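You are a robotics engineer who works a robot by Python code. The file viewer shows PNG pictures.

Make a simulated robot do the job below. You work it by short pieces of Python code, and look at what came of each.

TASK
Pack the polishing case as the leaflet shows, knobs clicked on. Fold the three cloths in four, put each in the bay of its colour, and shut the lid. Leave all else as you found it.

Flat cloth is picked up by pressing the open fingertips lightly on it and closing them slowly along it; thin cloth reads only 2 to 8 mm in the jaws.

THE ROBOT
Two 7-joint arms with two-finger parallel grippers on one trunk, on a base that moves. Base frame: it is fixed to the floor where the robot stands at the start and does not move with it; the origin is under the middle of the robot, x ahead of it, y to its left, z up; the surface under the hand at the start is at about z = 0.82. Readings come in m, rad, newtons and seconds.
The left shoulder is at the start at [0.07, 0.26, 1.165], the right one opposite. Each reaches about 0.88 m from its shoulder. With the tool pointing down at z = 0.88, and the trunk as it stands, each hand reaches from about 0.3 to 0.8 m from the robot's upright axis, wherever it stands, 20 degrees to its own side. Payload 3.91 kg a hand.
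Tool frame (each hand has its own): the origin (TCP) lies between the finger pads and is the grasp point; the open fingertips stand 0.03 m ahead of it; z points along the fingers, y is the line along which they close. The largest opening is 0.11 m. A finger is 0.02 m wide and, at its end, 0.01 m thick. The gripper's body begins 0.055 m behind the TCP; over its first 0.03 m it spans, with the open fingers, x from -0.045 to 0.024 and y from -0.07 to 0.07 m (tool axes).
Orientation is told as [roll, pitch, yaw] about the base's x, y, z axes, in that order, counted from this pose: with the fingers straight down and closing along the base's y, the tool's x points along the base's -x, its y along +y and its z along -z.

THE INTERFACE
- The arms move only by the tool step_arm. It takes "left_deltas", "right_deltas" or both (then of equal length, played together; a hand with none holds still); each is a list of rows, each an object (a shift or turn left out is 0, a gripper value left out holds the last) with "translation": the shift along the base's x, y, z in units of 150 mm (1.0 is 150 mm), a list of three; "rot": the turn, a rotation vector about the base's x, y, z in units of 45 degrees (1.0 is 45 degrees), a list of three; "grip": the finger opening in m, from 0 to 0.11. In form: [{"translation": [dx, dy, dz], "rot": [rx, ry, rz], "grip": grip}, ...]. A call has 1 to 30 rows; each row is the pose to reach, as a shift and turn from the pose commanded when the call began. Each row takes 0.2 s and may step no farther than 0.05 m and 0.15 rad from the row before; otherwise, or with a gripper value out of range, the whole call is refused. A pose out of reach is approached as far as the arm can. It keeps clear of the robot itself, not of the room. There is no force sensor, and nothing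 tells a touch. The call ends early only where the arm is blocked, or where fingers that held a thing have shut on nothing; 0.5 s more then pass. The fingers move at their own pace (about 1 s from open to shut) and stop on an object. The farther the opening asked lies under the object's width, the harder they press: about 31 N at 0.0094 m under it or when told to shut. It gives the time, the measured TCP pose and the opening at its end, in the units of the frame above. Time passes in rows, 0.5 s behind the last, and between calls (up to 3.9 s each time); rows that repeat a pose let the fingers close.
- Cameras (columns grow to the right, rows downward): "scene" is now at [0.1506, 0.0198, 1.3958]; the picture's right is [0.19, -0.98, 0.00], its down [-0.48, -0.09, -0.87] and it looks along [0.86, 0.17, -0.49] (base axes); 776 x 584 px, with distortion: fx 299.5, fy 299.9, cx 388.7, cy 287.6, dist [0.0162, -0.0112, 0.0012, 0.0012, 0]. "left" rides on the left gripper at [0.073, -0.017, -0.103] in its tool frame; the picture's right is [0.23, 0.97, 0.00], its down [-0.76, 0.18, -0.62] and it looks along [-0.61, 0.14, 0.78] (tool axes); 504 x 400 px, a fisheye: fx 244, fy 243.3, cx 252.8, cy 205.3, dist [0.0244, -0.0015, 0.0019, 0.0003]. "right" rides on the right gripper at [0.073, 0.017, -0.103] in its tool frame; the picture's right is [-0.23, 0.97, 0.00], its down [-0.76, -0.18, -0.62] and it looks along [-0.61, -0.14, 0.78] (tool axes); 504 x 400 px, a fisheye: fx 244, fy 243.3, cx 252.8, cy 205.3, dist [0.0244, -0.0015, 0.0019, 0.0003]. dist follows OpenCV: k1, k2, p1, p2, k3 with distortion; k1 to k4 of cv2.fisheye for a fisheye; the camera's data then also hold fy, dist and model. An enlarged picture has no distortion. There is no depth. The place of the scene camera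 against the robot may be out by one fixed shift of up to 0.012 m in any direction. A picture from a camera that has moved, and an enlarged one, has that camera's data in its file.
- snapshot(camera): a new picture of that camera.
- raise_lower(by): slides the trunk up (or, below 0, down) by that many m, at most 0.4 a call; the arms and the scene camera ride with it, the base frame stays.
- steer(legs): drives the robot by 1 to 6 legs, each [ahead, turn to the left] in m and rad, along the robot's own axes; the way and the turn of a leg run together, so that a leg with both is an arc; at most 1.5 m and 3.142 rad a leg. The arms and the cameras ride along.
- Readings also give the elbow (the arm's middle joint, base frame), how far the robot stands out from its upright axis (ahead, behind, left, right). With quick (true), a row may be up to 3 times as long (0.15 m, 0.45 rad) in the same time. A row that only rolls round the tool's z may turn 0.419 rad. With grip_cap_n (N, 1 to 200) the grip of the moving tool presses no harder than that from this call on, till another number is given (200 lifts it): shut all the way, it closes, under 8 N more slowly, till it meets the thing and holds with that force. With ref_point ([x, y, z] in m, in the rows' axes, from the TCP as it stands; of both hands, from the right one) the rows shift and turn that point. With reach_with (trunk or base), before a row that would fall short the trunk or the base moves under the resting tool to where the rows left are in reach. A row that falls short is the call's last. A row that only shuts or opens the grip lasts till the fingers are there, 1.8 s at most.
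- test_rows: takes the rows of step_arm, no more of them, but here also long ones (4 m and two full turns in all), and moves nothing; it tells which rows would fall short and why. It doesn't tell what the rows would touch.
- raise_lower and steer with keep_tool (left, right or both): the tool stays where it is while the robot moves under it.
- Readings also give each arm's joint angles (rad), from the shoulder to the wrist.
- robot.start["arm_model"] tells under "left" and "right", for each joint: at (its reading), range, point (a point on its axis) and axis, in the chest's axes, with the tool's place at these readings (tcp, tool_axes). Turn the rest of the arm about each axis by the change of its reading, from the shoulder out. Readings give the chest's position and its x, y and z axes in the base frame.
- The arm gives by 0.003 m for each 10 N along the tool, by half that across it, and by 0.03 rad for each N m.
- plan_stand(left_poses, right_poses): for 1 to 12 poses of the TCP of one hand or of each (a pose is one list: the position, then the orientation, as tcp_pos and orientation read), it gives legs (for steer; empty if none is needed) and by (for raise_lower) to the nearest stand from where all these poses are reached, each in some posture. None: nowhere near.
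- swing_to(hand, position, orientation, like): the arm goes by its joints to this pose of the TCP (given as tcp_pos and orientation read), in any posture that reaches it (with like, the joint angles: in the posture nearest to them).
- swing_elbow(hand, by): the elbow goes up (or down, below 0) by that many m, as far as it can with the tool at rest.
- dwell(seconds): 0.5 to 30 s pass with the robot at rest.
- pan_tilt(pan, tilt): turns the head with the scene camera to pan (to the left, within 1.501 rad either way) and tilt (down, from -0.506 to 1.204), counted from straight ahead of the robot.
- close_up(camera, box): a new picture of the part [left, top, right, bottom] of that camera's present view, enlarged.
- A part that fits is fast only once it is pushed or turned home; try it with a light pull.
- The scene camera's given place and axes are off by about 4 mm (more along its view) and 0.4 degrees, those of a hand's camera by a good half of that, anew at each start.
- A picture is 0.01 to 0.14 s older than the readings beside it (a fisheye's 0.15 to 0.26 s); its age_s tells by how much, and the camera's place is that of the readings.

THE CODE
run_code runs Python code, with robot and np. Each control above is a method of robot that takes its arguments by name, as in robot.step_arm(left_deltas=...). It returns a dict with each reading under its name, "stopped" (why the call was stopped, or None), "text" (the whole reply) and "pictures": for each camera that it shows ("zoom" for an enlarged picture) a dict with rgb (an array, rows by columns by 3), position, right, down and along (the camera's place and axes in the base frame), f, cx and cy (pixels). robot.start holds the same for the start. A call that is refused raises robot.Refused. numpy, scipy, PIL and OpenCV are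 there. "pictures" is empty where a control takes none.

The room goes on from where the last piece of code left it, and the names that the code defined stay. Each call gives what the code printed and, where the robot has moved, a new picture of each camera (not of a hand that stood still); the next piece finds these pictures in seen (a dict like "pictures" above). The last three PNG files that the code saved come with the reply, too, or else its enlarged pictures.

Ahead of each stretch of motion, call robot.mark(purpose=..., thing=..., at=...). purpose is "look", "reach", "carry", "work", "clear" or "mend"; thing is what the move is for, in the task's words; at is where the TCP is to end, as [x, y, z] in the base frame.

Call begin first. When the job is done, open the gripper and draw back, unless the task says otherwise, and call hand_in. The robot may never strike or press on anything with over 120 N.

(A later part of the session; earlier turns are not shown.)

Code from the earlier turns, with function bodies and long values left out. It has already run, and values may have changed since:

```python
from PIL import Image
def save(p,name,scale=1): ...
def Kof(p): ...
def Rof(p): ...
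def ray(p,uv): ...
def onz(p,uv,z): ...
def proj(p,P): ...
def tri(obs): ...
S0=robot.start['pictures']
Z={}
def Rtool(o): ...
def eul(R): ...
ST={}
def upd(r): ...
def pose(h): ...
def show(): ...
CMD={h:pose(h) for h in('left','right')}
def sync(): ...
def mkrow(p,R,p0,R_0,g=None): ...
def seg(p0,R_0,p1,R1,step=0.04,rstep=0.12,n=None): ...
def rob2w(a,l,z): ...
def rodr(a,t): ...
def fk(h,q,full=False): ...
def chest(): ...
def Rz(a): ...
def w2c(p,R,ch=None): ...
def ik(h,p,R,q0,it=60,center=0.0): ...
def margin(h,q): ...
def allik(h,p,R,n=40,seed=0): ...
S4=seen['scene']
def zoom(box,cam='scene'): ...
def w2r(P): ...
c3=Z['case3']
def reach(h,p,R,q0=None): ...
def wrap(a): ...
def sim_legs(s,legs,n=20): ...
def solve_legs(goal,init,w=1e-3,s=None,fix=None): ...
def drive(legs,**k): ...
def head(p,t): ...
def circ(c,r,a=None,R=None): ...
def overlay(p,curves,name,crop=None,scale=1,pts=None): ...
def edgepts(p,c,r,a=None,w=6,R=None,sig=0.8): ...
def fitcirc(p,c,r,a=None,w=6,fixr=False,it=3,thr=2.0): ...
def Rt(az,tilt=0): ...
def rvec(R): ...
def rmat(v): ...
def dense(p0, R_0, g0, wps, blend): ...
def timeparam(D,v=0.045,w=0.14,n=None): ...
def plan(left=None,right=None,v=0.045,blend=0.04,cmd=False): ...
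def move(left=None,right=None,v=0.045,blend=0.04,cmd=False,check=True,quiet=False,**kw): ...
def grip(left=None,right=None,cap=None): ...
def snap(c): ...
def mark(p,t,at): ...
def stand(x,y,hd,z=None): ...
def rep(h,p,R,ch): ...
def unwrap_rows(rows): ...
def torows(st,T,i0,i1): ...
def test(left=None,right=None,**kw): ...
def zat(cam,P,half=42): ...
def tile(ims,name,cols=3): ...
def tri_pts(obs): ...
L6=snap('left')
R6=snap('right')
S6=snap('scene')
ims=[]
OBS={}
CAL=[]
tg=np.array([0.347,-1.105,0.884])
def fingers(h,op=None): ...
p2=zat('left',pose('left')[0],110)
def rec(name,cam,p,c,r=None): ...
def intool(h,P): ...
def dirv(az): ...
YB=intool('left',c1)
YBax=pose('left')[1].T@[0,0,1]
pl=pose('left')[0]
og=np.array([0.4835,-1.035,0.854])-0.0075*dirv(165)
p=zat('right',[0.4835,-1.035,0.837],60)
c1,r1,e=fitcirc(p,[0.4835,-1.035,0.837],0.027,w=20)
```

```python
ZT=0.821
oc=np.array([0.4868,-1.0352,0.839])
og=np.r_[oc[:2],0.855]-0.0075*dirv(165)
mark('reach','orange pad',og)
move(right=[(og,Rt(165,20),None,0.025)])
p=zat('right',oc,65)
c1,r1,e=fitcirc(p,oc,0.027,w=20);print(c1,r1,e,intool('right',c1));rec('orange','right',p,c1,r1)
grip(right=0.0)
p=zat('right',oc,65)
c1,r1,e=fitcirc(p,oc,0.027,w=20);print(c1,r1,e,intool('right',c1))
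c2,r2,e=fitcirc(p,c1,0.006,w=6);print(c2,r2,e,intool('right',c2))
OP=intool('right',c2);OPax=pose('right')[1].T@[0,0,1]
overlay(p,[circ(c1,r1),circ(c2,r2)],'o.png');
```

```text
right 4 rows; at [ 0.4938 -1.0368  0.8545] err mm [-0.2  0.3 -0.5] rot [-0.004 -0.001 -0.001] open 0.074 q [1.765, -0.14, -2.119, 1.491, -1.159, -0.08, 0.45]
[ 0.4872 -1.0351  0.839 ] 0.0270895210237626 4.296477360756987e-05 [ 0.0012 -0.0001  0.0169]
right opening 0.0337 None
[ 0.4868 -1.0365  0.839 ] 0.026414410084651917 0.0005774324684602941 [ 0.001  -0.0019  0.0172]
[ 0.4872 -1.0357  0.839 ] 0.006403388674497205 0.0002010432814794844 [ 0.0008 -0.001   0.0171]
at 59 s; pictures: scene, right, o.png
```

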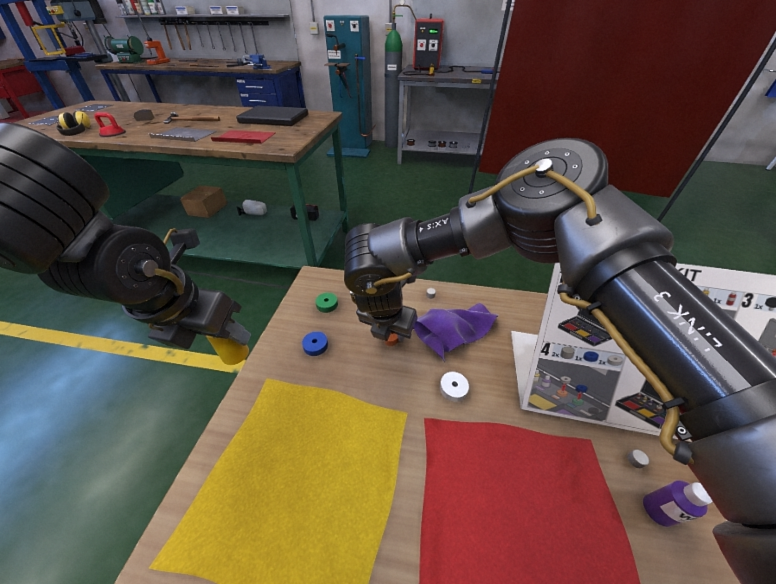

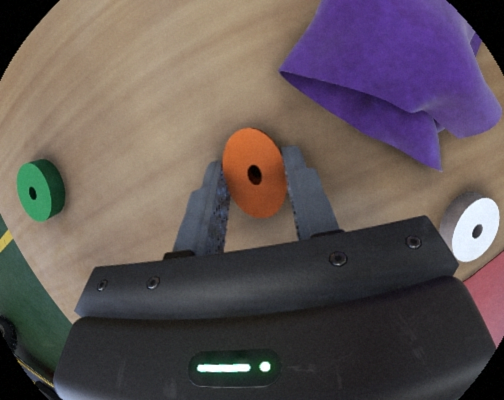

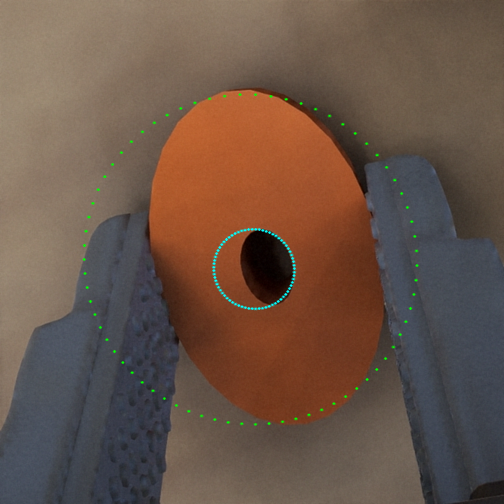

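```python
mark('mend','orange pad (ease the grip)',pose('right')[0])
grip(right=0.051)
p=zat('right',oc,65)
c1,r1,e=fitcirc(p,oc,0.027,w=20);print(c1,r1,e,intool('right',c1))
c2,r2,e=fitcirc(p,c1,0.006,w=6);print(c2,r2,e,intool('right',c2))
OP=intool('right',c2);OPax=pose('right')[1].T@[0,0,1]
overlay(p,[circ(c1,r1),circ(c2,r2)],'o.png');
```

```text
right opening 0.0513 None
[ 0.4867 -1.034   0.839 ] 0.025699300089438527 0.0006880720999157264 [0.0015 0.0007 0.0171]
[ 0.4865 -1.0334  0.839 ] 0.005817469181255531 0.00020650462234722425 [0.0018 0.0013 0.0172]
at 60 s; pictures: scene, right, o.png
```

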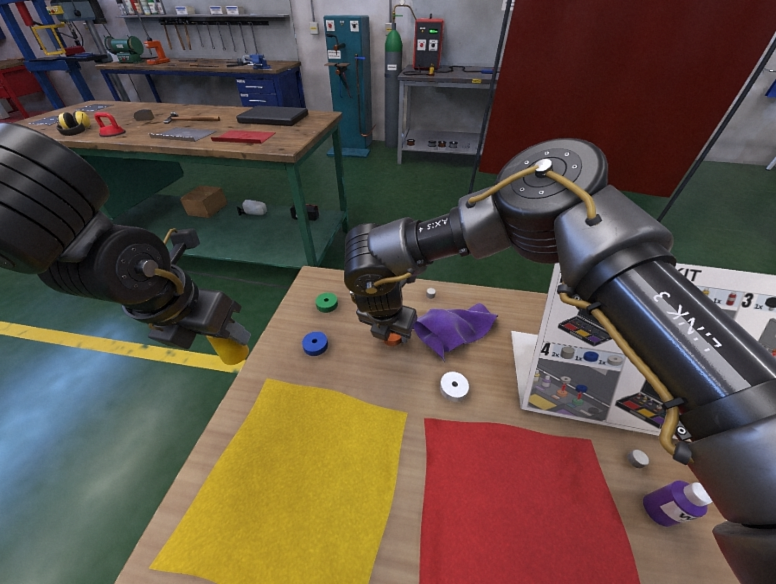

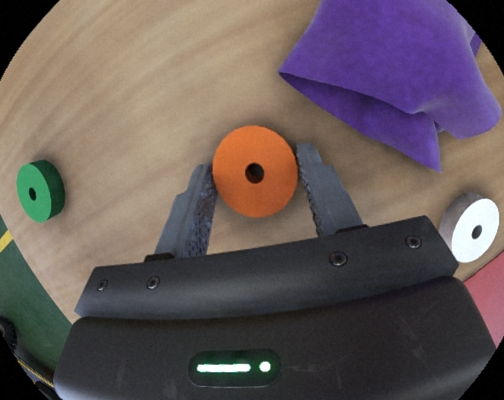

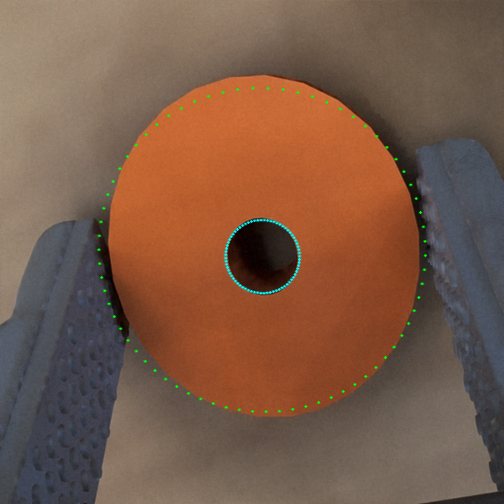

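```python
from scipy.optimize import least_squares
def fitell(p,c,r,w=20,h='right'):
    c=np.array(c,float);e,g=edgepts(p,c,r,w=w)
    P=onz(p,e,c[2]);y=pose(h)[1][:,1].copy();y[2]=0;y/=np.linalg.norm(y);x=np.cross(y,[0,0,1])
    f=lambda v:(np.hypot((P-np.r_[v[:2],c[2]])@x/v[2],(P-np.r_[v[:2],c[2]])@y/v[3])-1)*r
    v=least_squares(f,[c[0],c[1],r,r],loss='cauchy',f_scale=0.0002).x
    c[:2]=v[:2];a=np.linspace(0,2*np.pi,72)
    return c,v[2:],c+np.outer(np.cos(a),x)*v[2]+np.outer(np.sin(a),y)*v[3]
p=zat('right',oc,65)
c1,ab,cv=fitell(p,[0.4867,-1.034,0.839],0.0262,w=15);print(c1,ab,intool('right',c1))
overlay(p,[cv]+fingers('right'),'o.png',scale=1.5);
print(robot.snapshot(camera='right')['text'])
```

```text
[ 0.4865 -1.0334  0.839 ] [0.0271 0.0243] [0.0018 0.0013 0.0172]
taken
at 60 s; pictures: o.png
```

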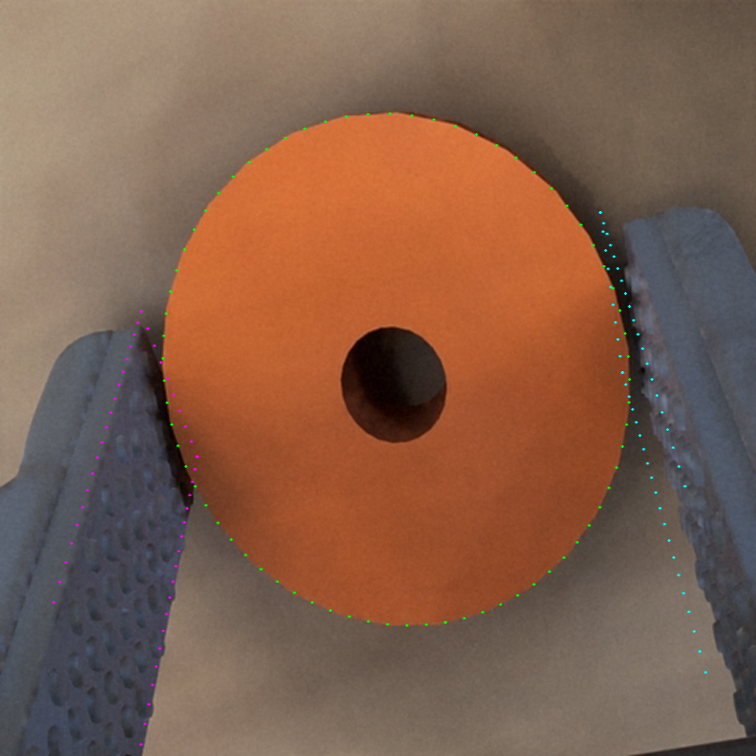

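```python
r=upd(robot.dwell(seconds=1.0));print(ST['right_opening'],ST['t'])
p=zat('right',oc,65)
c1,ab,cv=fitell(p,[0.4867,-1.034,0.839],0.0262,w=15);print(c1,ab,intool('right',c1))
overlay(p,[cv],'o.png',scale=1.2);
```

```text
0.0517 61.0
[ 0.4864 -1.0338  0.839 ] [0.0273 0.0271] [0.0015 0.0012 0.0179]
at 61 s; pictures: scene, o.png
```

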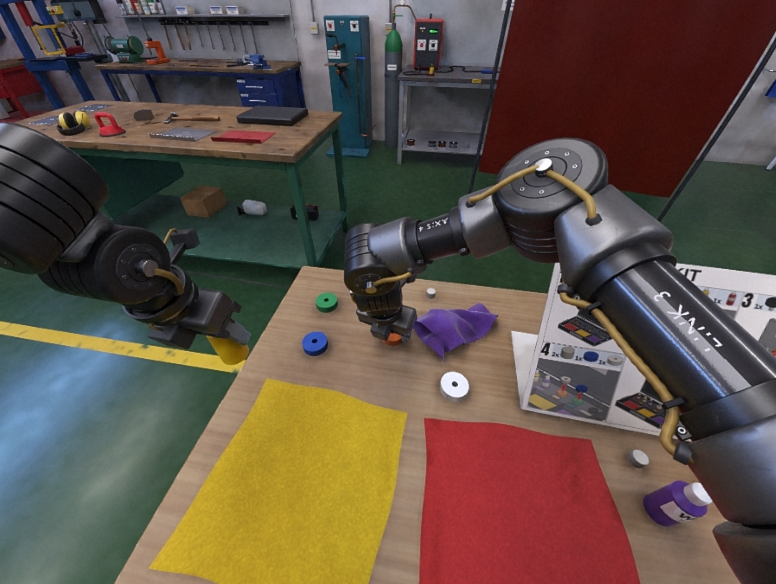

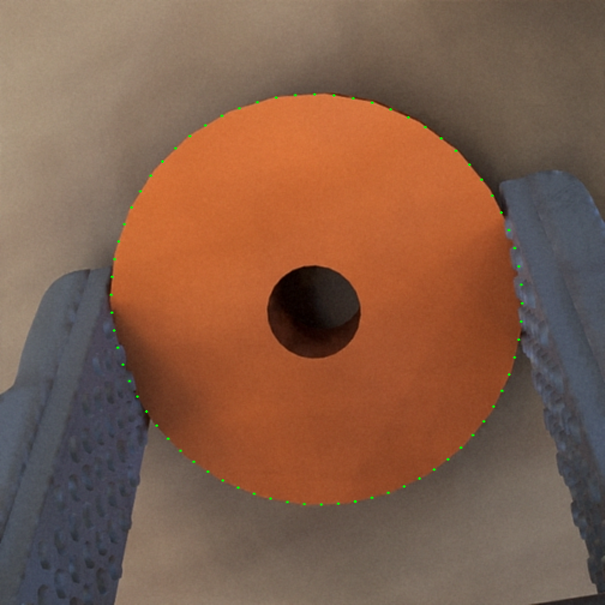

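```python
c2,r2,e=fitcirc(p,c1,0.006,w=6);OP=intool('right',c2);OPax=pose('right')[1].T@[0,0,1];print(OP,r2)
for cz in(1.165,1.25):
    ch=stand(1.24,-0.07,156,cz);print(cz)
    for n,h,P,R in[('hole CUT','left',[0.745,-0.156,0.92],Rt(165,20)),('hole WAX','left',[0.755,-0.013,0.92],Rt(160,20)),('red','left',[0.70,-0.467,0.885],Rt(195,20)),('wax','left',[0.758,-0.598,0.885],Rt(210,20)),('knobB','left',[0.68,-0.6,0.855],Rt(270,0)),('plate','left',[0.934,-0.54,0.86],Rt(230,0)),('pin1','left',[0.755,0.095,0.95],Rt(90,0)),('pin2','left',[0.76,0.196,0.9],Rt(150,20)),('pin1','right',[0.755,0.095,0.9],Rt(175,20)),('pin2','right',[0.76,0.196,0.95],Rt(270,0)),('phole','right',[0.768,0.29,0.9],Rt(270,0))]:
        print(n,h,*rep(h,P,R,ch))
legs=solve_legs((1.24,-0.07,np.radians(156)),[[-0.3,-1.5],[0.9,0.9]]);print(legs);print(sim_legs(ST['robot x, y, heading'],legs,5).round(2))
```

```text
[0.0015 0.0012 0.0179] 0.006168798017966199
1.165
hole CUT left none [ 0.42  0.28 -0.24]
hole WAX left [ 2.    0.24 -2.14  2.24 -1.1  -0.26  0.41] 0.27 elbow [ 0.73 -0.2   1.31] wrist [ 0.82 -0.04  1.1 ]
red left [ 1.5   1.68 -1.62  2.2  -1.34 -0.38 -0.4 ] 0.13 elbow [ 0.93 -0.63  1.16] wrist [ 0.76 -0.45  1.06]
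wax left [ 1.04  2.   -1.45  2.09 -0.97 -0.29 -0.55] 0.42 elbow [ 1.03 -0.65  1.23] wrist [ 0.81 -0.57  1.06]
knobB left [ 1.31  1.63 -1.5   1.47 -1.38  0.04  0.25] 0.09 elbow [ 0.91 -0.62  1.17] wrist [ 0.68 -0.6   1.04]
plate left [ 0.93  2.19 -1.66  2.4  -0.87 -0.18 -0.15] 0.11 elbow [ 1.08 -0.64  1.28] wrist [ 0.93 -0.54  1.05]
pin1 left [ 1.99  0.06 -2.06  1.68 -1.07  0.37 -1.11] 0.4 elbow [ 0.75 -0.13  1.31] wrist [0.75 0.09 1.14]
pin2 left [ 1.82 -0.15 -2.    1.53 -1.11 -0.08  0.02] 0.25 elbow [ 0.78 -0.05  1.25] wrist [0.82 0.16 1.08]
pin1 right [ 1.83 -0.1  -1.98  1.72 -1.08 -0.15 -0.09] 0.3 elbow [0.92 0.28 1.25] wrist [0.82 0.09 1.08]
pin2 right [ 1.98  0.02 -2.12  1.52 -1.06  0.43 -2.06] 0.41 elbow [0.95 0.32 1.3 ] wrist [0.76 0.2  1.14]
phole right [ 1.87  0.19 -2.17  1.49 -1.05  0.34 -2.26] 0.4 elbow [0.97 0.39 1.26] wrist [0.77 0.29 1.09]
1.25
hole CUT left [ 1.76  0.63 -2.24  2.38 -1.15 -0.62  0.25] 0.13 elbow [ 0.7  -0.34  1.29] wrist [ 0.81 -0.17  1.1 ]
hole WAX left [ 1.76  0.23 -2.17  2.14 -1.12 -0.46  0.34] 0.35 elbow [ 0.71 -0.19  1.3 ] wrist [ 0.82 -0.04  1.1 ]
red left [ 1.41  1.62 -1.89  2.09 -0.96 -0.53 -0.54] 0.43 elbow [ 0.91 -0.62  1.24] wrist [ 0.76 -0.45  1.06]
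wax left [ 1.46  1.93 -1.97  1.98 -0.87 -0.43 -0.69] 0.54 elbow [ 1.02 -0.66  1.25] wrist [ 0.81 -0.57  1.06]
knobB left [ 1.34  1.56 -1.86  1.4  -1.06  0.08  0.28] 0.41 elbow [ 0.89 -0.61  1.23] wrist [ 0.68 -0.6   1.04]
plate left [ 1.22  2.05 -2.08  2.25 -0.79 -0.34 -0.26] 0.26 elbow [ 1.06 -0.66  1.29] wrist [ 0.93 -0.54  1.05]
pin1 left [ 1.79  0.05 -2.07  1.62 -1.08  0.19 -1.15] 0.39 elbow [ 0.73 -0.12  1.32] wrist [0.75 0.09 1.14]
pin2 left [ 1.59 -0.15 -1.99  1.42 -1.13 -0.26 -0.09] 0.25 elbow [ 0.77 -0.05  1.25] wrist [0.82 0.16 1.08]
pin1 right [ 1.6  -0.1  -1.98  1.61 -1.09 -0.33 -0.22] 0.31 elbow [0.91 0.29 1.25] wrist [0.82 0.09 1.08]
pin2 right [ 1.79  0.01 -2.11  1.46 -1.06  0.27 -2.1 ] 0.41 elbow [0.93 0.33 1.32] wrist [0.76 0.2  1.14]
phole right [ 1.69  0.18 -2.15  1.39 -1.03  0.2  -2.32] 0.41 elbow [0.96 0.39 1.28] wrist [0.77 0.29 1.09]
[[-0.8763, -2.9111], [1.9079, 2.3646]]
[[ 1.22 -1.01 -3.6 ]
 [ 1.35 -1.13 -4.18]
 [ 1.39 -1.3  -4.76]
 [ 1.33 -1.46 -5.34]
 [ 1.19 -1.56 -5.93]
 [ 1.51 -1.35 -5.45]
 [ 1.69 -1.02 -4.98]
 [ 1.7  -0.64 -4.51]
 [ 1.54 -0.3  -4.03]
 [ 1.24 -0.07 -3.56]]
at 61 s; pictures: none, as the robot has not moved
```

```python
def route(goal,l1,l3):
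    # back arc of length l1, straight, forward arc of length l3
    s=ST['robot x, y, heading'];best=None
    for a0 in(-1.6,1.6):
        f=lambda v:(lambda e:np.r_[e[0]-goal[0],e[1]-goal[1],wrap(e[2]-np.radians(goal[2]))])(sim_legs(s,[[l1,v[0]],[v[1],0],[l3,v[2]]],1)[-1])
        o=least_squares(f,[a0,0.8,-a0*0.7],bounds=([-3,0,-3],[3,1.5,3]))
        c=abs(o.x[0])+abs(o.x[2])+o.x[1]+1e4*o.cost
        if best is None or c<best[0]: best=(c,o.x)
    v=best[1];return [[l1,float(v[0])],[float(v[1]),0.0],[l3,float(v[2])]]
BST=(1.28,-0.07,157)
legs=route(BST,-0.38,0.25);print(legs);print(sim_legs(ST['robot x, y, heading'],legs,4).round(2))
pr=pose('right')[0];cp=rob2w(0.46,-0.15,0.99)
mark('carry','orange pad',cp)
move(right=[(pr+[0,0,0.07],),(cp,Rt(200,20))])
p=zat('right',pose('right')[0]+pose('right')[1]@OP,65)
overlay(p,[circ(pose('right')[0]+pose('right')[1]@OP,0.027)],'o.png');
```

```text
[[-0.38, -1.816413128008769], [0.9494221748655184, 0.0], [0.25, 1.287394746422123]]
[[ 1.14 -0.99 -3.47]
 [ 1.22 -1.04 -3.92]
 [ 1.27 -1.12 -4.38]
 [ 1.29 -1.21 -4.83]
 [ 1.31 -0.98 -4.83]
 [ 1.34 -0.74 -4.83]
 [ 1.37 -0.51 -4.83]
 [ 1.4  -0.27 -4.83]
 [ 1.39 -0.21 -4.51]
 [ 1.37 -0.15 -4.19]
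 [ 1.33 -0.1  -3.86]
 [ 1.28 -0.07 -3.54]]
right 7 rows; at [ 0.5765 -0.8927  0.9898] err mm [ 1.  -0.6 -0.2] rot [0.    0.004 0.003] open 0.0511 q [2.112, 0.389, -1.998, 2.311, -1.115, -0.117, 0.073]
at 63 s; pictures: scene, right, o.png
```

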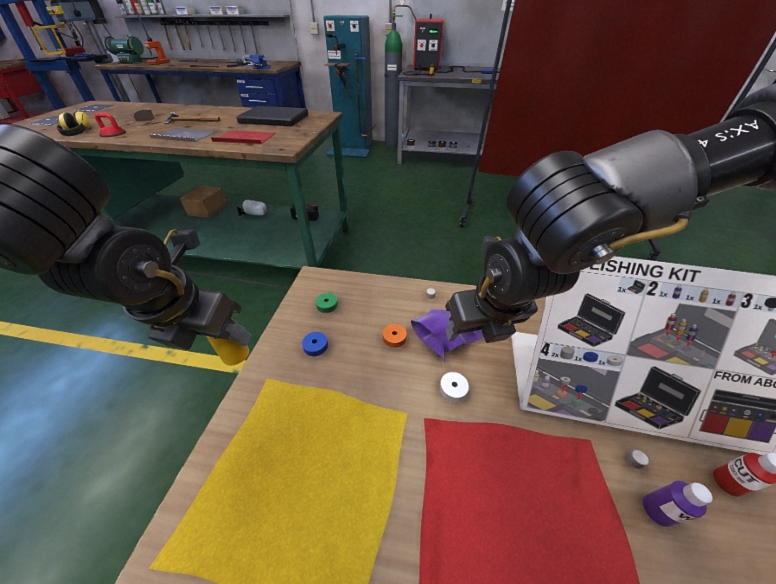

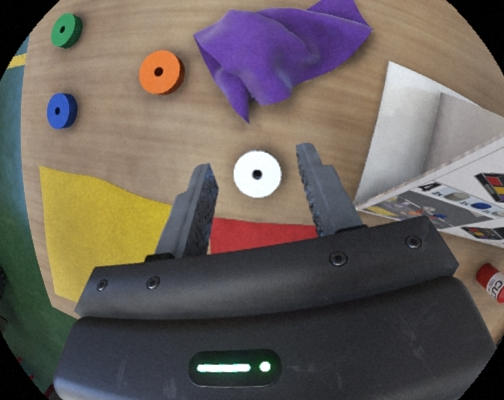

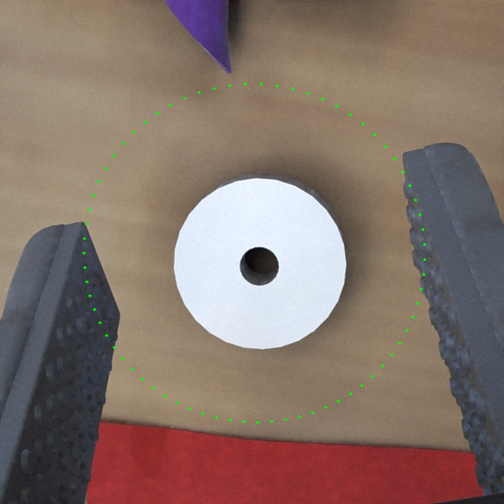

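```python
RR=snap('right');c=onz(RR,[161,72],0.839);p=zat('right',c,45);c1,r1,e=fitcirc(p,c,0.027,w=14);print(c1,r1)
oc=np.array([0.4868,-1.0338,0.839])
og=np.r_[oc[:2],0.8545]-0.0075*dirv(165)
mark('mend','orange pad (grip again)',og)
move(right=[(og+[0.008,0.01,0.065],Rt(165,20),0.075),(og,None,None,0.025)])
p=zat('right',oc,65);c1,r1,e=fitcirc(p,oc,0.027,w=20);print(c1,r1,e,intool('right',c1))
assert np.abs(intool('right',c1)[:2]-[0.001,0.001]).max()<0.004
grip(right=0.046)
mark('carry','orange pad',cp)
move(right=[(og+[0.002,0.004,0.05],)])
P,R=pose('right');c=P+R@OP
p=zat('right',c,65);c1,ab,cv=fitell(p,c,0.026,w=18);print(c1,ab,intool('right',c1))
overlay(p,[cv],'o.png');
```

```text
[ 0.4894 -1.0279  0.839 ] 0.026742488967069235
right 8 rows; at [ 0.4935 -1.0355  0.8541] err mm [-0.5  0.2 -0.4] rot [ 0.002 -0.006 -0.003] open 0.0751 q [1.772, -0.147, -2.136, 1.487, -1.148, -0.063, 0.456]
[ 0.4876 -1.0323  0.839 ] 0.026896661943740623 0.0004479141577773179 [0.0011 0.0015 0.0164]
right opening 0.0476 None
right 2 rows; at [ 0.4959 -1.0312  0.9053] err mm [-0.1  0.5  0.8] rot [-0.001  0.002 -0.   ] open 0.0467 q [1.866, -0.11, -2.07, 1.559, -1.204, -0.005, 0.471]
[25.3724 -7.7721  0.889 ] [25.7817 -1.7604] [-24.2517   0.0014  -8.7255]
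at 67 s; pictures: scene, right, o.png
```

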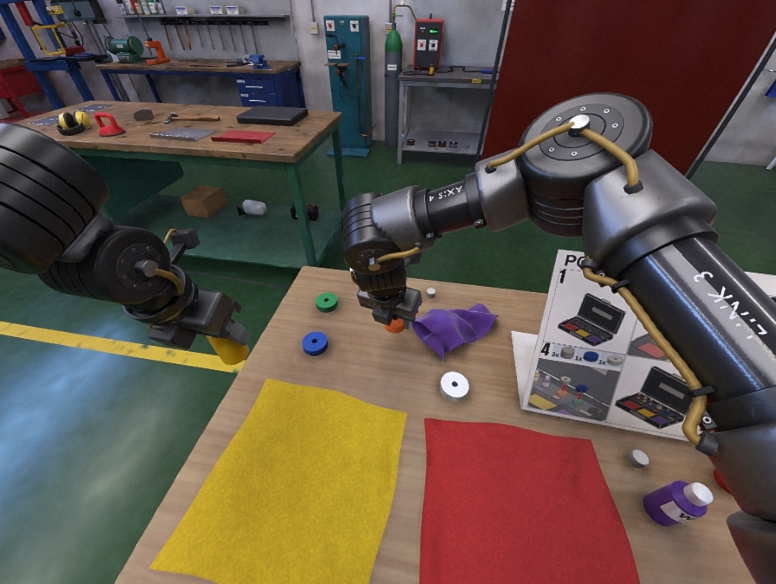

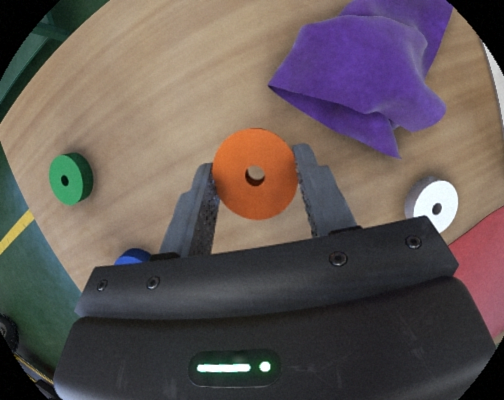

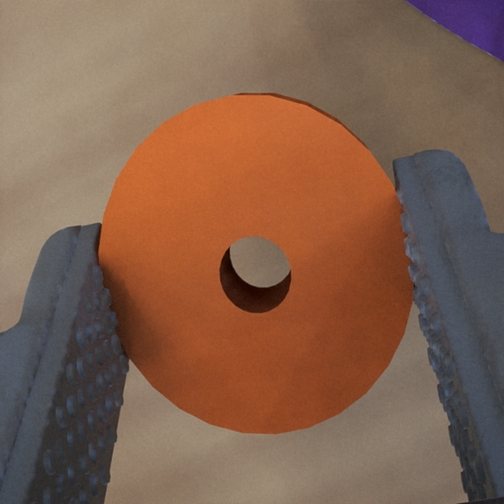

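```python
mark('carry','orange pad',cp)
move(right=[(cp,Rt(200,20))])
mark('carry','yellow POLISH bottle and orange pad',[0.80,-0.13,1.02])
drive(legs)
```

```text
right 6 rows; at [ 0.5757 -0.8929  0.9894] err mm [ 0.2 -0.8 -0.6] rot [ 0.002  0.001 -0.001] open 0.0468 q [2.117, 0.391, -2.002, 2.306, -1.11, -0.11, 0.07]
left [0.7754, -0.1236, 1.0203] [0.003, 0.349, -0.564] 0.041 [2.271, 0.682, -2.042, 2.512, -1.147, -0.038, 0.019] [0.783, -0.381, 1.355]
right [0.8863, 0.2533, 0.9893] [-0.009, 0.349, -0.171] 0.0468 [2.114, 0.398, -2.0, 2.307, -1.108, -0.112, 0.07] [1.044, 0.439, 1.34]
base [1.2579, -0.0577, 2.758] chest [1.2567, -0.0581, 1.1652] t 81.0 stopped None
['cut short: leg 1']
at 81 s; pictures: scene, right, left
```

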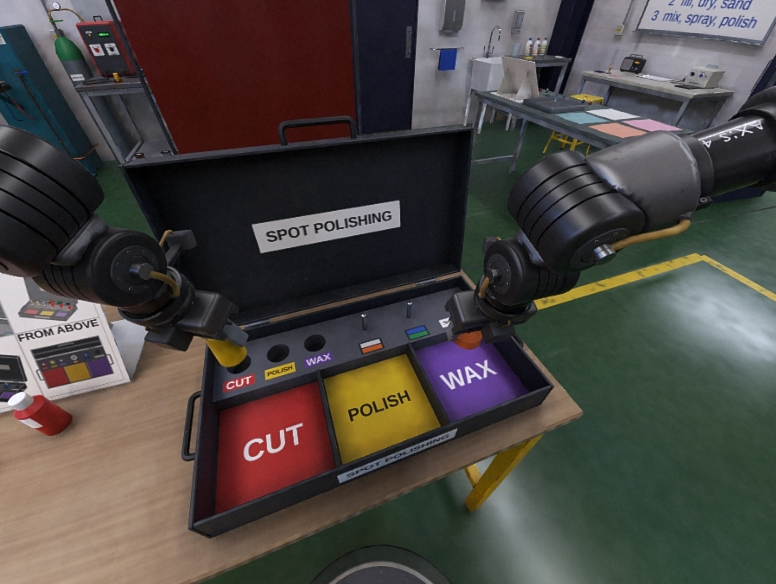

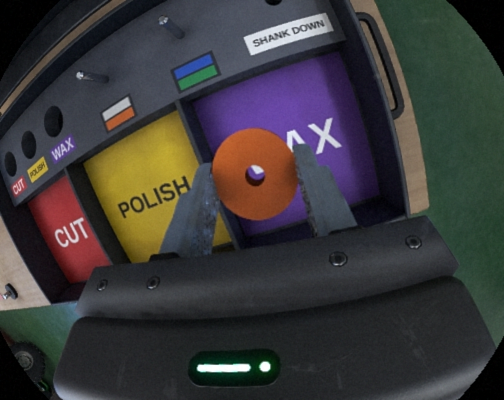

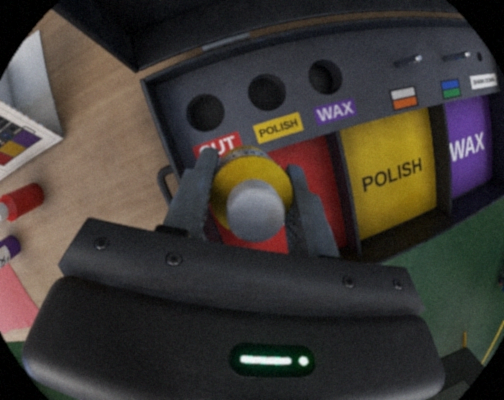

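```python
L7=snap('left');R7=snap('right');S7=snap('scene')
for n,o in[('CUT',[(L7,[205,112]),(S7,[237,363])]),('POL',[(L7,[267,91]),(S7,[278,353]),(R7,[28,144])]),('WAX',[(L7,[325,76]),(S7,[314,343]),(R7,[53,121])]),('pin1top',[(L7,[417,58]),(S7,[363,315]),(R7,[80,75])]),('pin2top',[(L7,[467,55]),(S7,[409,303]),(R7,[163,21])])]:
    X,e=tri(o);print(n,X,np.round(e,4))
Z['holes7']=zoom([165,40,365,160],'left')
Z['pins7']=zoom([35,0,215,150],'right')
Z['case7']=zoom([180,260,560,545])
```

```text
CUT [ 0.7159 -0.1476  0.8764] [0.0038 0.0038]
POL [ 0.7127 -0.0737  0.8574] [0.0035 0.006  0.0037]
WAX [0.7147 0.0001 0.8558] [0.0039 0.0069 0.0046]
pin1top [0.7182 0.1099 0.901 ] [0.0041 0.0066 0.0049]
pin2top [0.7227 0.2159 0.9009] [0.004 0.008 0.006]
at 81 s; pictures: 121_zoom.png, 122_zoom.png, 123_zoom.png
```

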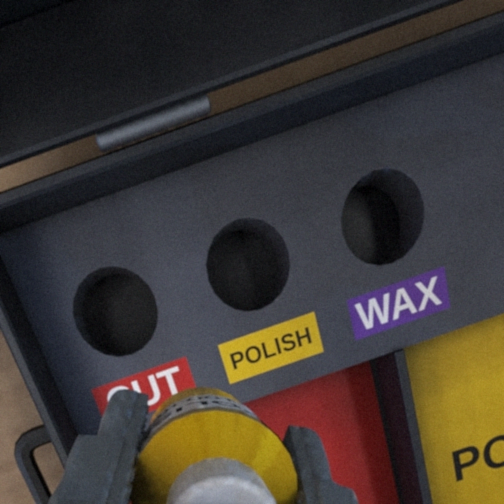

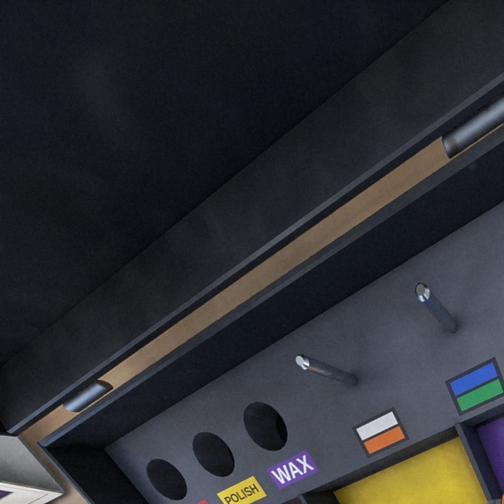

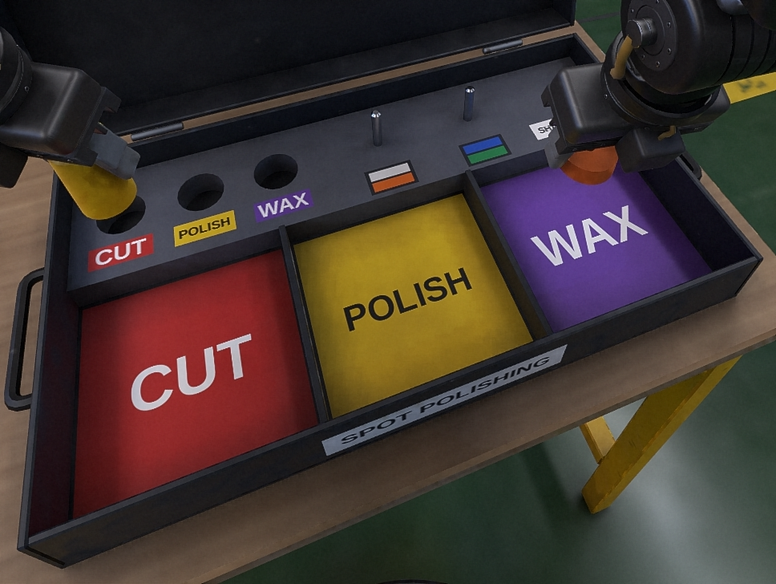

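```python
ims=[];OB={}
H0={'CUT':[0.7125,-0.147,0.857],'POL':[0.7127,-0.0737,0.857],'WAX':[0.7147,0.0,0.857]}
for n,cam,pic,uv in[('CUT','left',L7,[205,112]),('POL','left',L7,[267,91]),('WAX','left',L7,[325,76]),('POL','scene',S7,[278,353]),('WAX','scene',S7,[314,343]),('WAX','right',R7,[53,121]),('POL','right',R7,[28,144])]:
    c=onz(pic,uv,0.857);p=zat(cam,c,42);c1,r1,e=fitcirc(p,c,0.023,w=14,thr=0.8);print(n,cam,c1,round(r1,5),round(e,5))
    OB.setdefault(n,[]).append((p,c1));rec(n,cam,p,c1,r1)
    q=dict(p);q['rgb']=np.clip(255*(p['rgb']/255.)**0.6,0,255).astype(np.uint8);ims.append(overlay(q,[circ(c1,r1)],None,scale=0.7))
for n in('POL','WAX'): print(n,tri_pts(OB[n]))
tile(ims,'o.png',4)
print('lid TL',tri([(S7,[124,165]),(S4,[497,176])]))
print('lid TR',tri([(S7,[473,125]),(S0['scene'],[246,240])]))
print('hinge L',tri([(L7,[226,42]),(Z['pins7'],[87,397]),(Z['case7'],[157,130])]))
print('hinge R',tri([(c3,[532,189]),(Z['case7'],[503,46])]))
print('case corner BL',tri([(L7,[140,79]),(Z['pins7'],[38,447])]))
print('case corner FR',tri([(R7,[409,218]),(Z['case7'],[762,259])]))
```

```text
CUT left [ 0.7142 -0.1458  0.857 ] 0.02234 5e-05
POL left [ 0.7165 -0.0712  0.857 ] 0.02228 8e-05
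WAX left [0.7188 0.0032 0.857 ] 0.02222 7e-05
POL scene [ 0.7078 -0.0786  0.857 ] 0.02239 9e-05
WAX scene [ 0.7111 -0.0039  0.857 ] 0.02232 0.0001
WAX right [0.7181 0.0074 0.857 ] 0.02248 8e-05
POL right [ 0.7158 -0.068   0.857 ] 0.02253 9e-05
POL (array([ 0.714 , -0.0736,  0.8578]), [0.0034220810441605806, 0.006250164127984424, 0.004026579939910743])
WAX (array([0.716 , 0.0009, 0.8568]), [0.003560120779829989, 0.006304992625555324, 0.004283485044669695])
lid TL (array([ 0.5658, -0.1954,  1.1994]), [0.0050266621942846815, 0.005026662194284607])
lid TR (array([0.6089, 0.3751, 1.2079]), [0.00354719563126199, 0.0035471956312621497])
hinge L (array([ 0.6521, -0.1   ,  0.8944]), [0.004068236256397276, 0.003664937187301354, 0.006514778455046228])
hinge R (array([0.6393, 0.2971, 0.8681]), [0.0022017481603771698, 0.002201748160377008])
case corner BL (array([ 0.6562, -0.1933,  0.8904]), [0.001255856950049335, 0.0012558569500493353])
case corner FR (array([0.9867, 0.3708, 0.89  ]), [0.008103345649798541, 0.008103345649798359])
at 81 s; pictures: none, as the robot has not moved
```

```python
ZS=0.857;BH=0.0986
def bright(p,g=0.6): q=dict(p);q['rgb']=np.clip(255*(p['rgb']/255.)**g,0,255).astype(np.uint8);return q
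Rb=Rt(160,20)
hole=np.array([0.7165,-0.0712,ZS])
bot=YB-BH*YBax
mark('carry','yellow POLISH bottle',hole+[0,0,-0.025]-Rb@bot)
move(left=[(hole-0.032*dirv(160)+[0,0,0.03]-Rb@bot,Rb)],v=0.035)
P,R=pose('left')
p=zat('left',hole,60);a=np.radians(np.linspace(160-115,160+115,50))
c1,r1,e=fitcirc(p,hole,0.0223,a=a,w=14,thr=0.8);print(c1,r1,e,tri_pts([OB['POL'][0],(p,c1)]));rec('POL','left',p,c1,r1)
p2=zat('left',P+R@YB*0.5,65);cc,rc,e=fitcirc(p2,P+R@YB,0.0113,w=10);print(intool('left',cc),YB,rc)
ax=R@YBax;print('axis',ax)
tile([overlay(bright(p),[circ(c1,r1)],None),overlay(p2,[circ(cc,rc),circ(cc-0.029*ax,0.021),circ(cc-BH*ax,0.021)],None)],'o.png')
```

```text
left 4 rows; at [ 0.7481 -0.0807  0.95  ] err mm [ 0.2 -0.4 -0.7] rot [-0.    -0.     0.003] open 0.041 q [2.047, 0.49, -2.096, 2.339, -1.162, -0.229, 0.241]
[ 0.7171 -0.0714  0.857 ] 0.022223039075167147 6.644751413149505e-05 (array([ 0.7169, -0.0717,  0.8606]), [9.854858269486793e-05, 9.854858269490243e-05])
[ 0.0124 -0.0024 -0.0326] [ 0.0127 -0.0027 -0.0325] 0.011274970515661568
axis [-0.0044 -0.0034  1.    ]
at 82 s; pictures: scene, left, o.png
```

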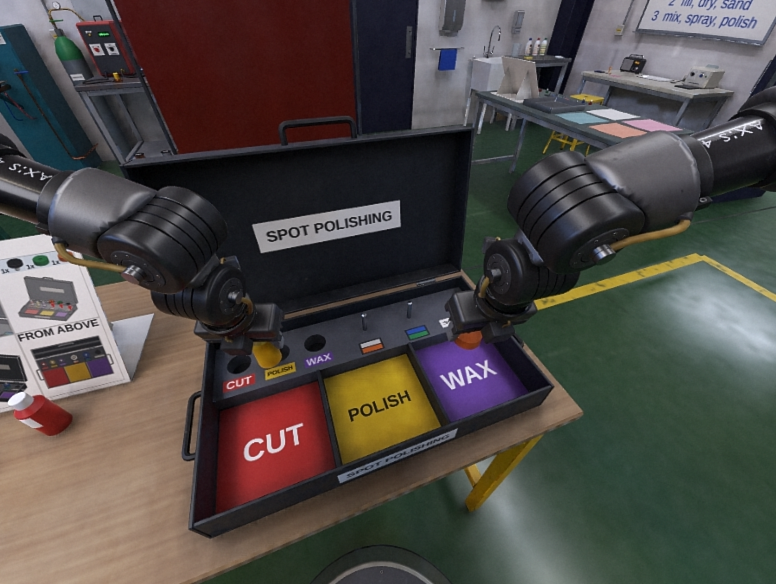

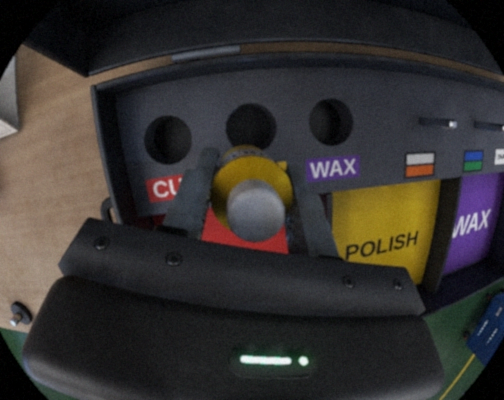

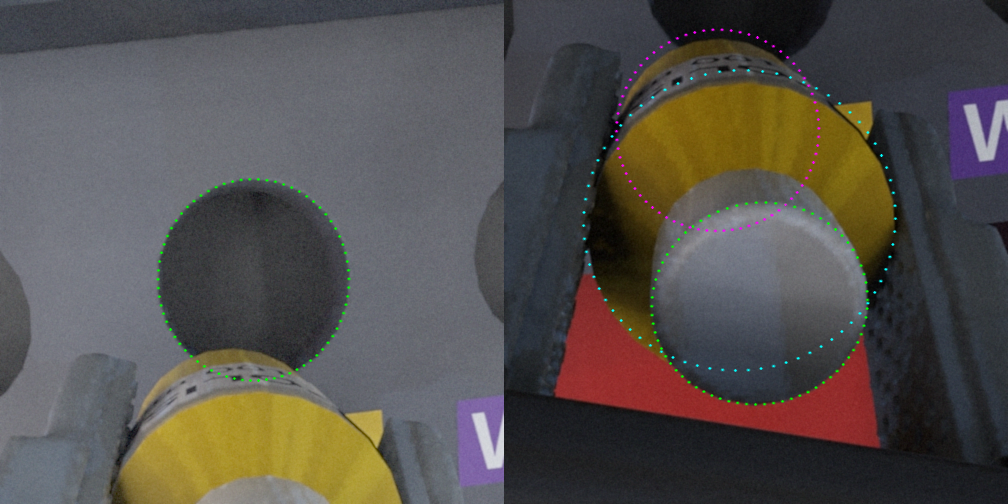

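```python
pg=[c for c in CAL if c['name']=='ycap' and c['cam']=='left'][-1]['pic']
cg,rg,e=fitcirc(pg,[0.3475,-1.106,0.9196],0.0113,w=10)
up=np.array([0,0,1.])
def bfit(p,cc,az):
    a=np.radians(np.linspace(az-45,az+45,25));b=np.radians(np.linspace(az-100,az+100,50))
    cs,rs,e=fitcirc(p,cc-0.029*up,0.020,a=b,w=12)
    cb,rb,e2=fitcirc(p,cc-BH*up,0.0195,a=a,w=8,fixr=True)
    print('shoulder',(cs-cc)@dirv(az),(cs-cc)@dirv(az+90),rs,'bottom',(cb-cc)@dirv(az),(cb-cc)@dirv(az+90))
    return overlay(p,[circ(cc,0.0113),circ(cs,rs),circ(cb,rb)],None,scale=1.3)
tile([bfit(pg,cg,172),bfit(p2,cc,160)],'o.png')
```

```text
shoulder -0.0008391946630686842 -0.0002653714561225459 0.020915323817776863 bottom -2.4598216837179103e-05 -0.0004247218823375142
shoulder -0.0014873882658937771 -0.000582449263239064 0.02088495978927964 bottom -0.00048430169252018234 -0.000851730840174987
at 82 s; pictures: o.png
```

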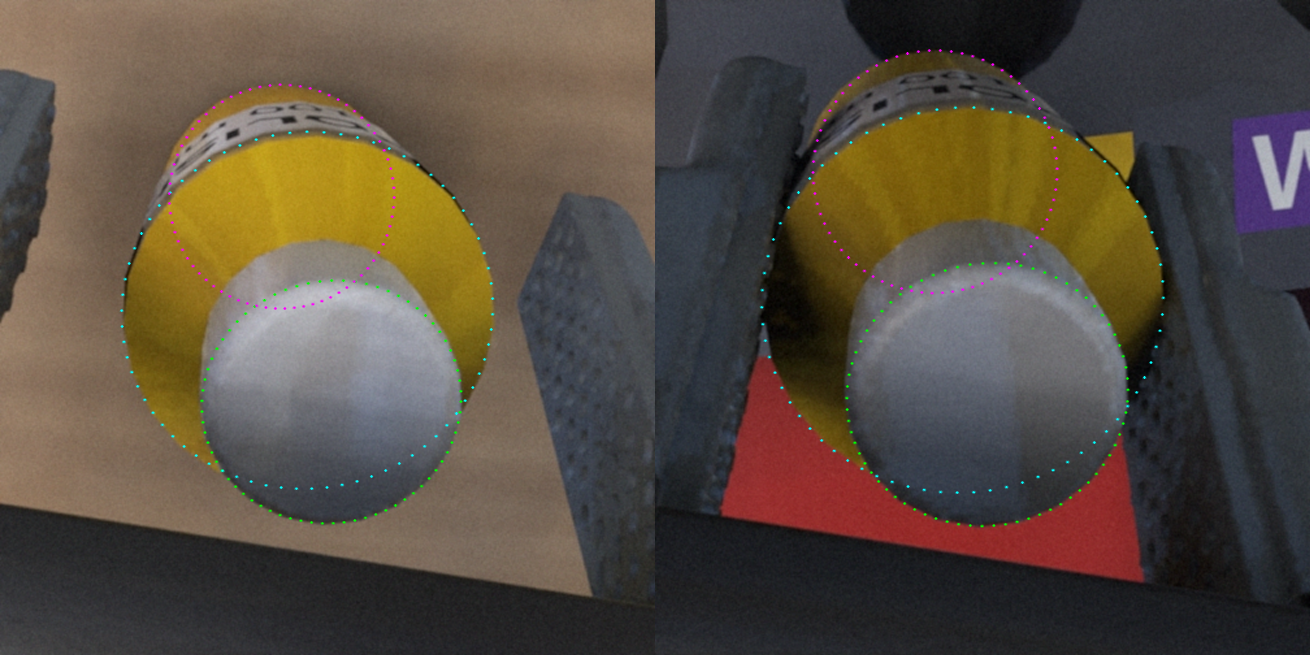

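```python
P,R=pose('left')
bot=intool('left',cc-BH*up-0.0005*dirv(160)-0.0004*dirv(250))
hole=np.array([0.7171,-0.0714,ZS])
def tcp_for(X,R,off): return np.array(X)-R@off
move(left=[(tcp_for(hole+[0,0,0.018],R,bot),R),(tcp_for(hole+[0,0,0.007],R,bot),R,None,0.01)],v=0.025,blend=0.01)
P,R=pose('left');b=P+R@bot;print('bottom - hole',(b-hole)*1000)
move(left=[(P+np.r_[(hole-b)[:2],0]+[0,0,-0.003],R),(P+np.r_[(hole-b)[:2],ZS-0.008-b[2]],R)],v=0.008,blend=0.002)
P,R=pose('left');b=P+R@bot;print('bottom - hole',(b-hole)*1000)
if abs(P[2]-CMD['left'][0][2])<0.002:
    move(left=[(P+[0,0,ZS-0.028-b[2]],R)],v=0.01)
    P,R=pose('left');b=P+R@bot;print('bottom - hole',(b-hole)*1000)
Z['t']=zat('scene',hole,45)
```

```text
left 4 rows; at [ 0.7169 -0.0696  0.928 ] err mm [-0.9 -0.1  0.3] rot [0. 0. 0.] open 0.041 q [1.983, 0.494, -2.124, 2.199, -1.117, -0.251, 0.101]
bottom - hole [-0.8637 -0.0772  7.2854]
left 2 rows; at [ 0.7173 -0.0691  0.9128] err mm [-0.5  0.4  0.1] rot [0.001 0.004 0.   ] open 0.041 q [1.946, 0.487, -2.133, 2.194, -1.112, -0.293, 0.101]
bottom - hole [-0.7034  0.5092 -7.9141]
left 4 rows; at [ 0.7173 -0.0693  0.8927] err mm [ 0.  -0.2 -0. ] rot [0. 0. 0.] open 0.041 q [1.895, 0.483, -2.145, 2.175, -1.098, -0.34, 0.086]
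bottom - hole [ -0.7034   0.3092 -28.0141]
at 85 s; pictures: scene, left, 152_zoom.png
```

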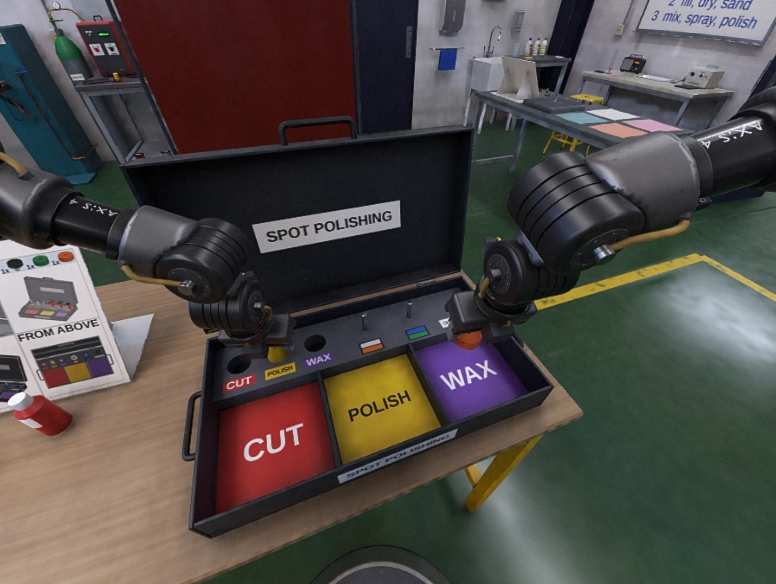

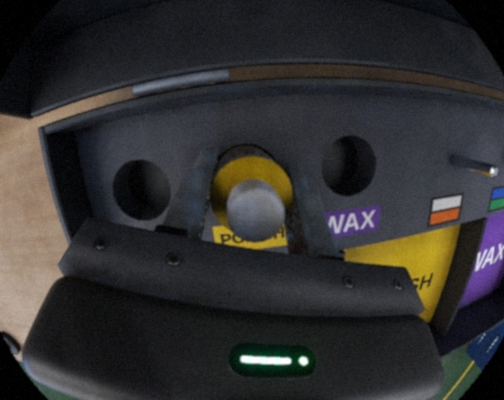

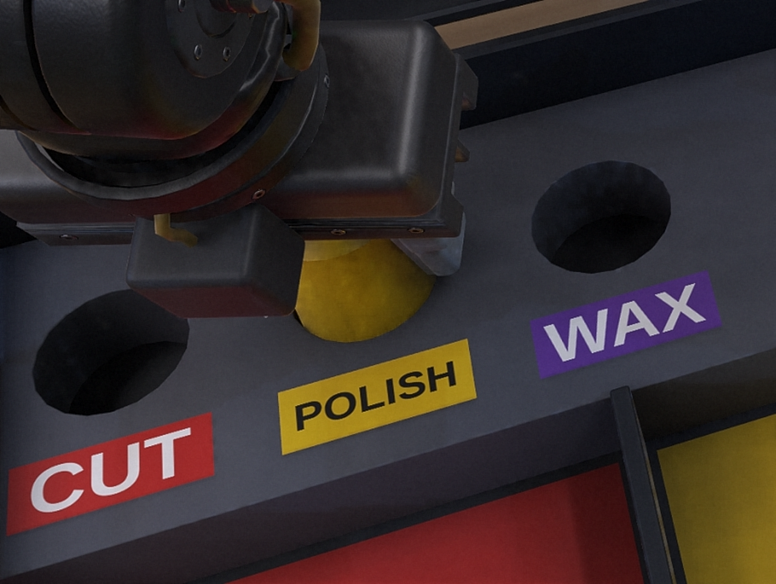

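```python
HOLE={'POL':hole.copy()}
for n,c in(('CUT',[0.7147,-0.146,ZS]),('WAX',[0.7193,0.003,ZS])):
    p=zat('left',c,50);c1,r1,e=fitcirc(p,c,0.0223,w=14,thr=0.8);print(n,c1,r1,e,tri_pts([OB[n][0],(p,c1)]));rec(n,'left',p,c1,r1);HOLE[n]=c1
P,R=pose('left')
red=np.array([0.701,-0.464,0.9196])
Wp=[(P+[0.004,0,0.075],None,0.065),(P+[0.03,-0.15,0.12],Rt(175,20),0.07),(np.r_[red[:2],0.975]-0.025*dirv(195),Rt(195,20))]
print(test(left=Wp+[(np.r_[red[:2],0.885],)]))
```

```text
CUT [ 0.7135 -0.1453  0.857 ] 0.022119625049943675 8.94351434179378e-05 (array([ 0.7139, -0.1461,  0.8552]), [0.00010978390494310353, 0.00010978390494328096])
WAX [0.7181 0.0026 0.857 ] 0.022088592202634746 8.978304510110641e-05 (array([0.7187, 0.004 , 0.8547]), [0.0002289513556881424, 0.00022895135568810866])
(14, 'left hand would fall short: row 10, 11, 12, 13, 14 (row 10: joint 3, 5 at its end (1 is at the shoulder); short by 0.016 m and 0.017 rad; another posture of the arm reaches the last pose; with reach_with the robot looks for a place from which the rows are in reach)')
at 85 s; pictures: scene, 155_zoom.png, 157_zoom.png
```

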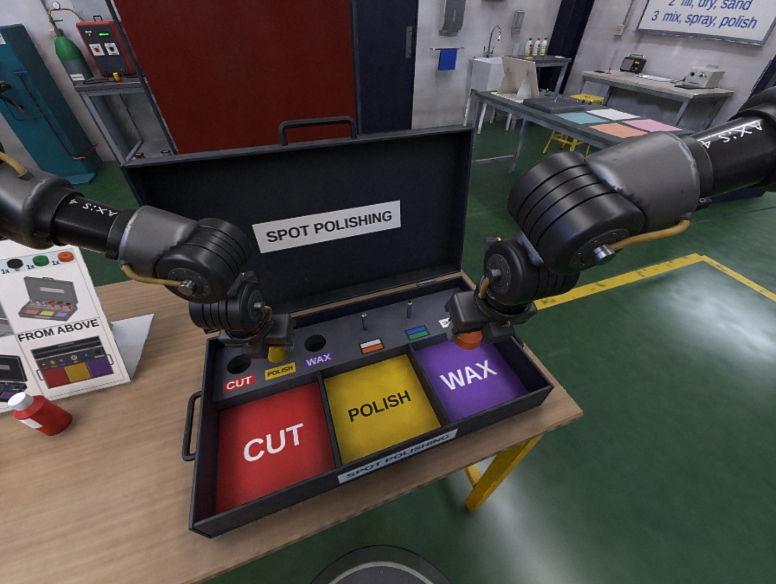

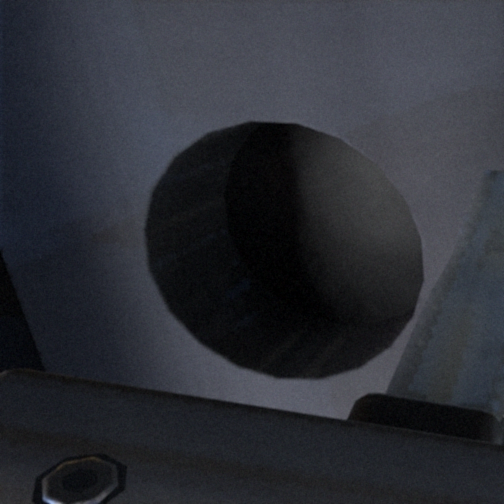

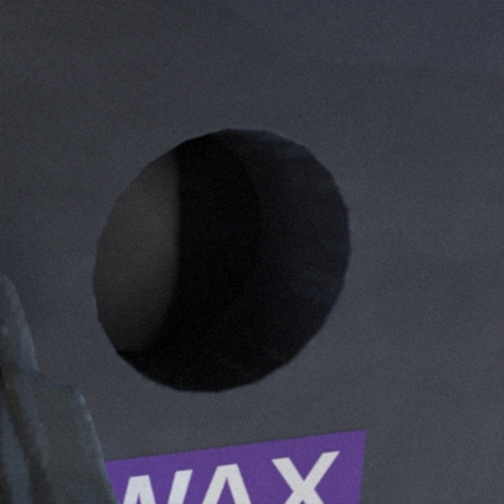

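```python
ZS=0.855
HOLE['CUT']=np.array([0.7139,-0.1461,ZS]);HOLE['WAX']=np.array([0.7187,0.004,ZS])
def trunk(by,**k):
    r=upd(robot.raise_lower(by=by,**k));sync();print('chest',ST['chest position'],r['stopped']);return r
mark('clear','yellow POLISH bottle',P+[0,0,0.09])
grip(left=0.066)
trunk(0.09)
P,R=pose('left')
Wp=[(P+[0.02,-0.15,0.02],Rt(175,20),0.07),(np.r_[red[:2],0.975]-0.025*dirv(195),Rt(195,20))]
print(test(left=Wp+[(np.r_[red[:2],0.885],)]))
mark('reach','red CUT bottle',np.r_[red[:2],0.885])
move(left=Wp)
```

```text
left opening 0.066 None
chest [1.2557, -0.0583, 1.2546] None
(12, 'every row is in reach')
left 10 rows; at [ 0.726  -0.4575  0.9759] err mm [0.9 0.  0.9] rot [ 0.001 -0.003 -0.002] open 0.0699 q [1.974, 1.656, -2.037, 2.215, -1.412, -0.387, -0.386]
at 90 s; pictures: scene, right, left
```

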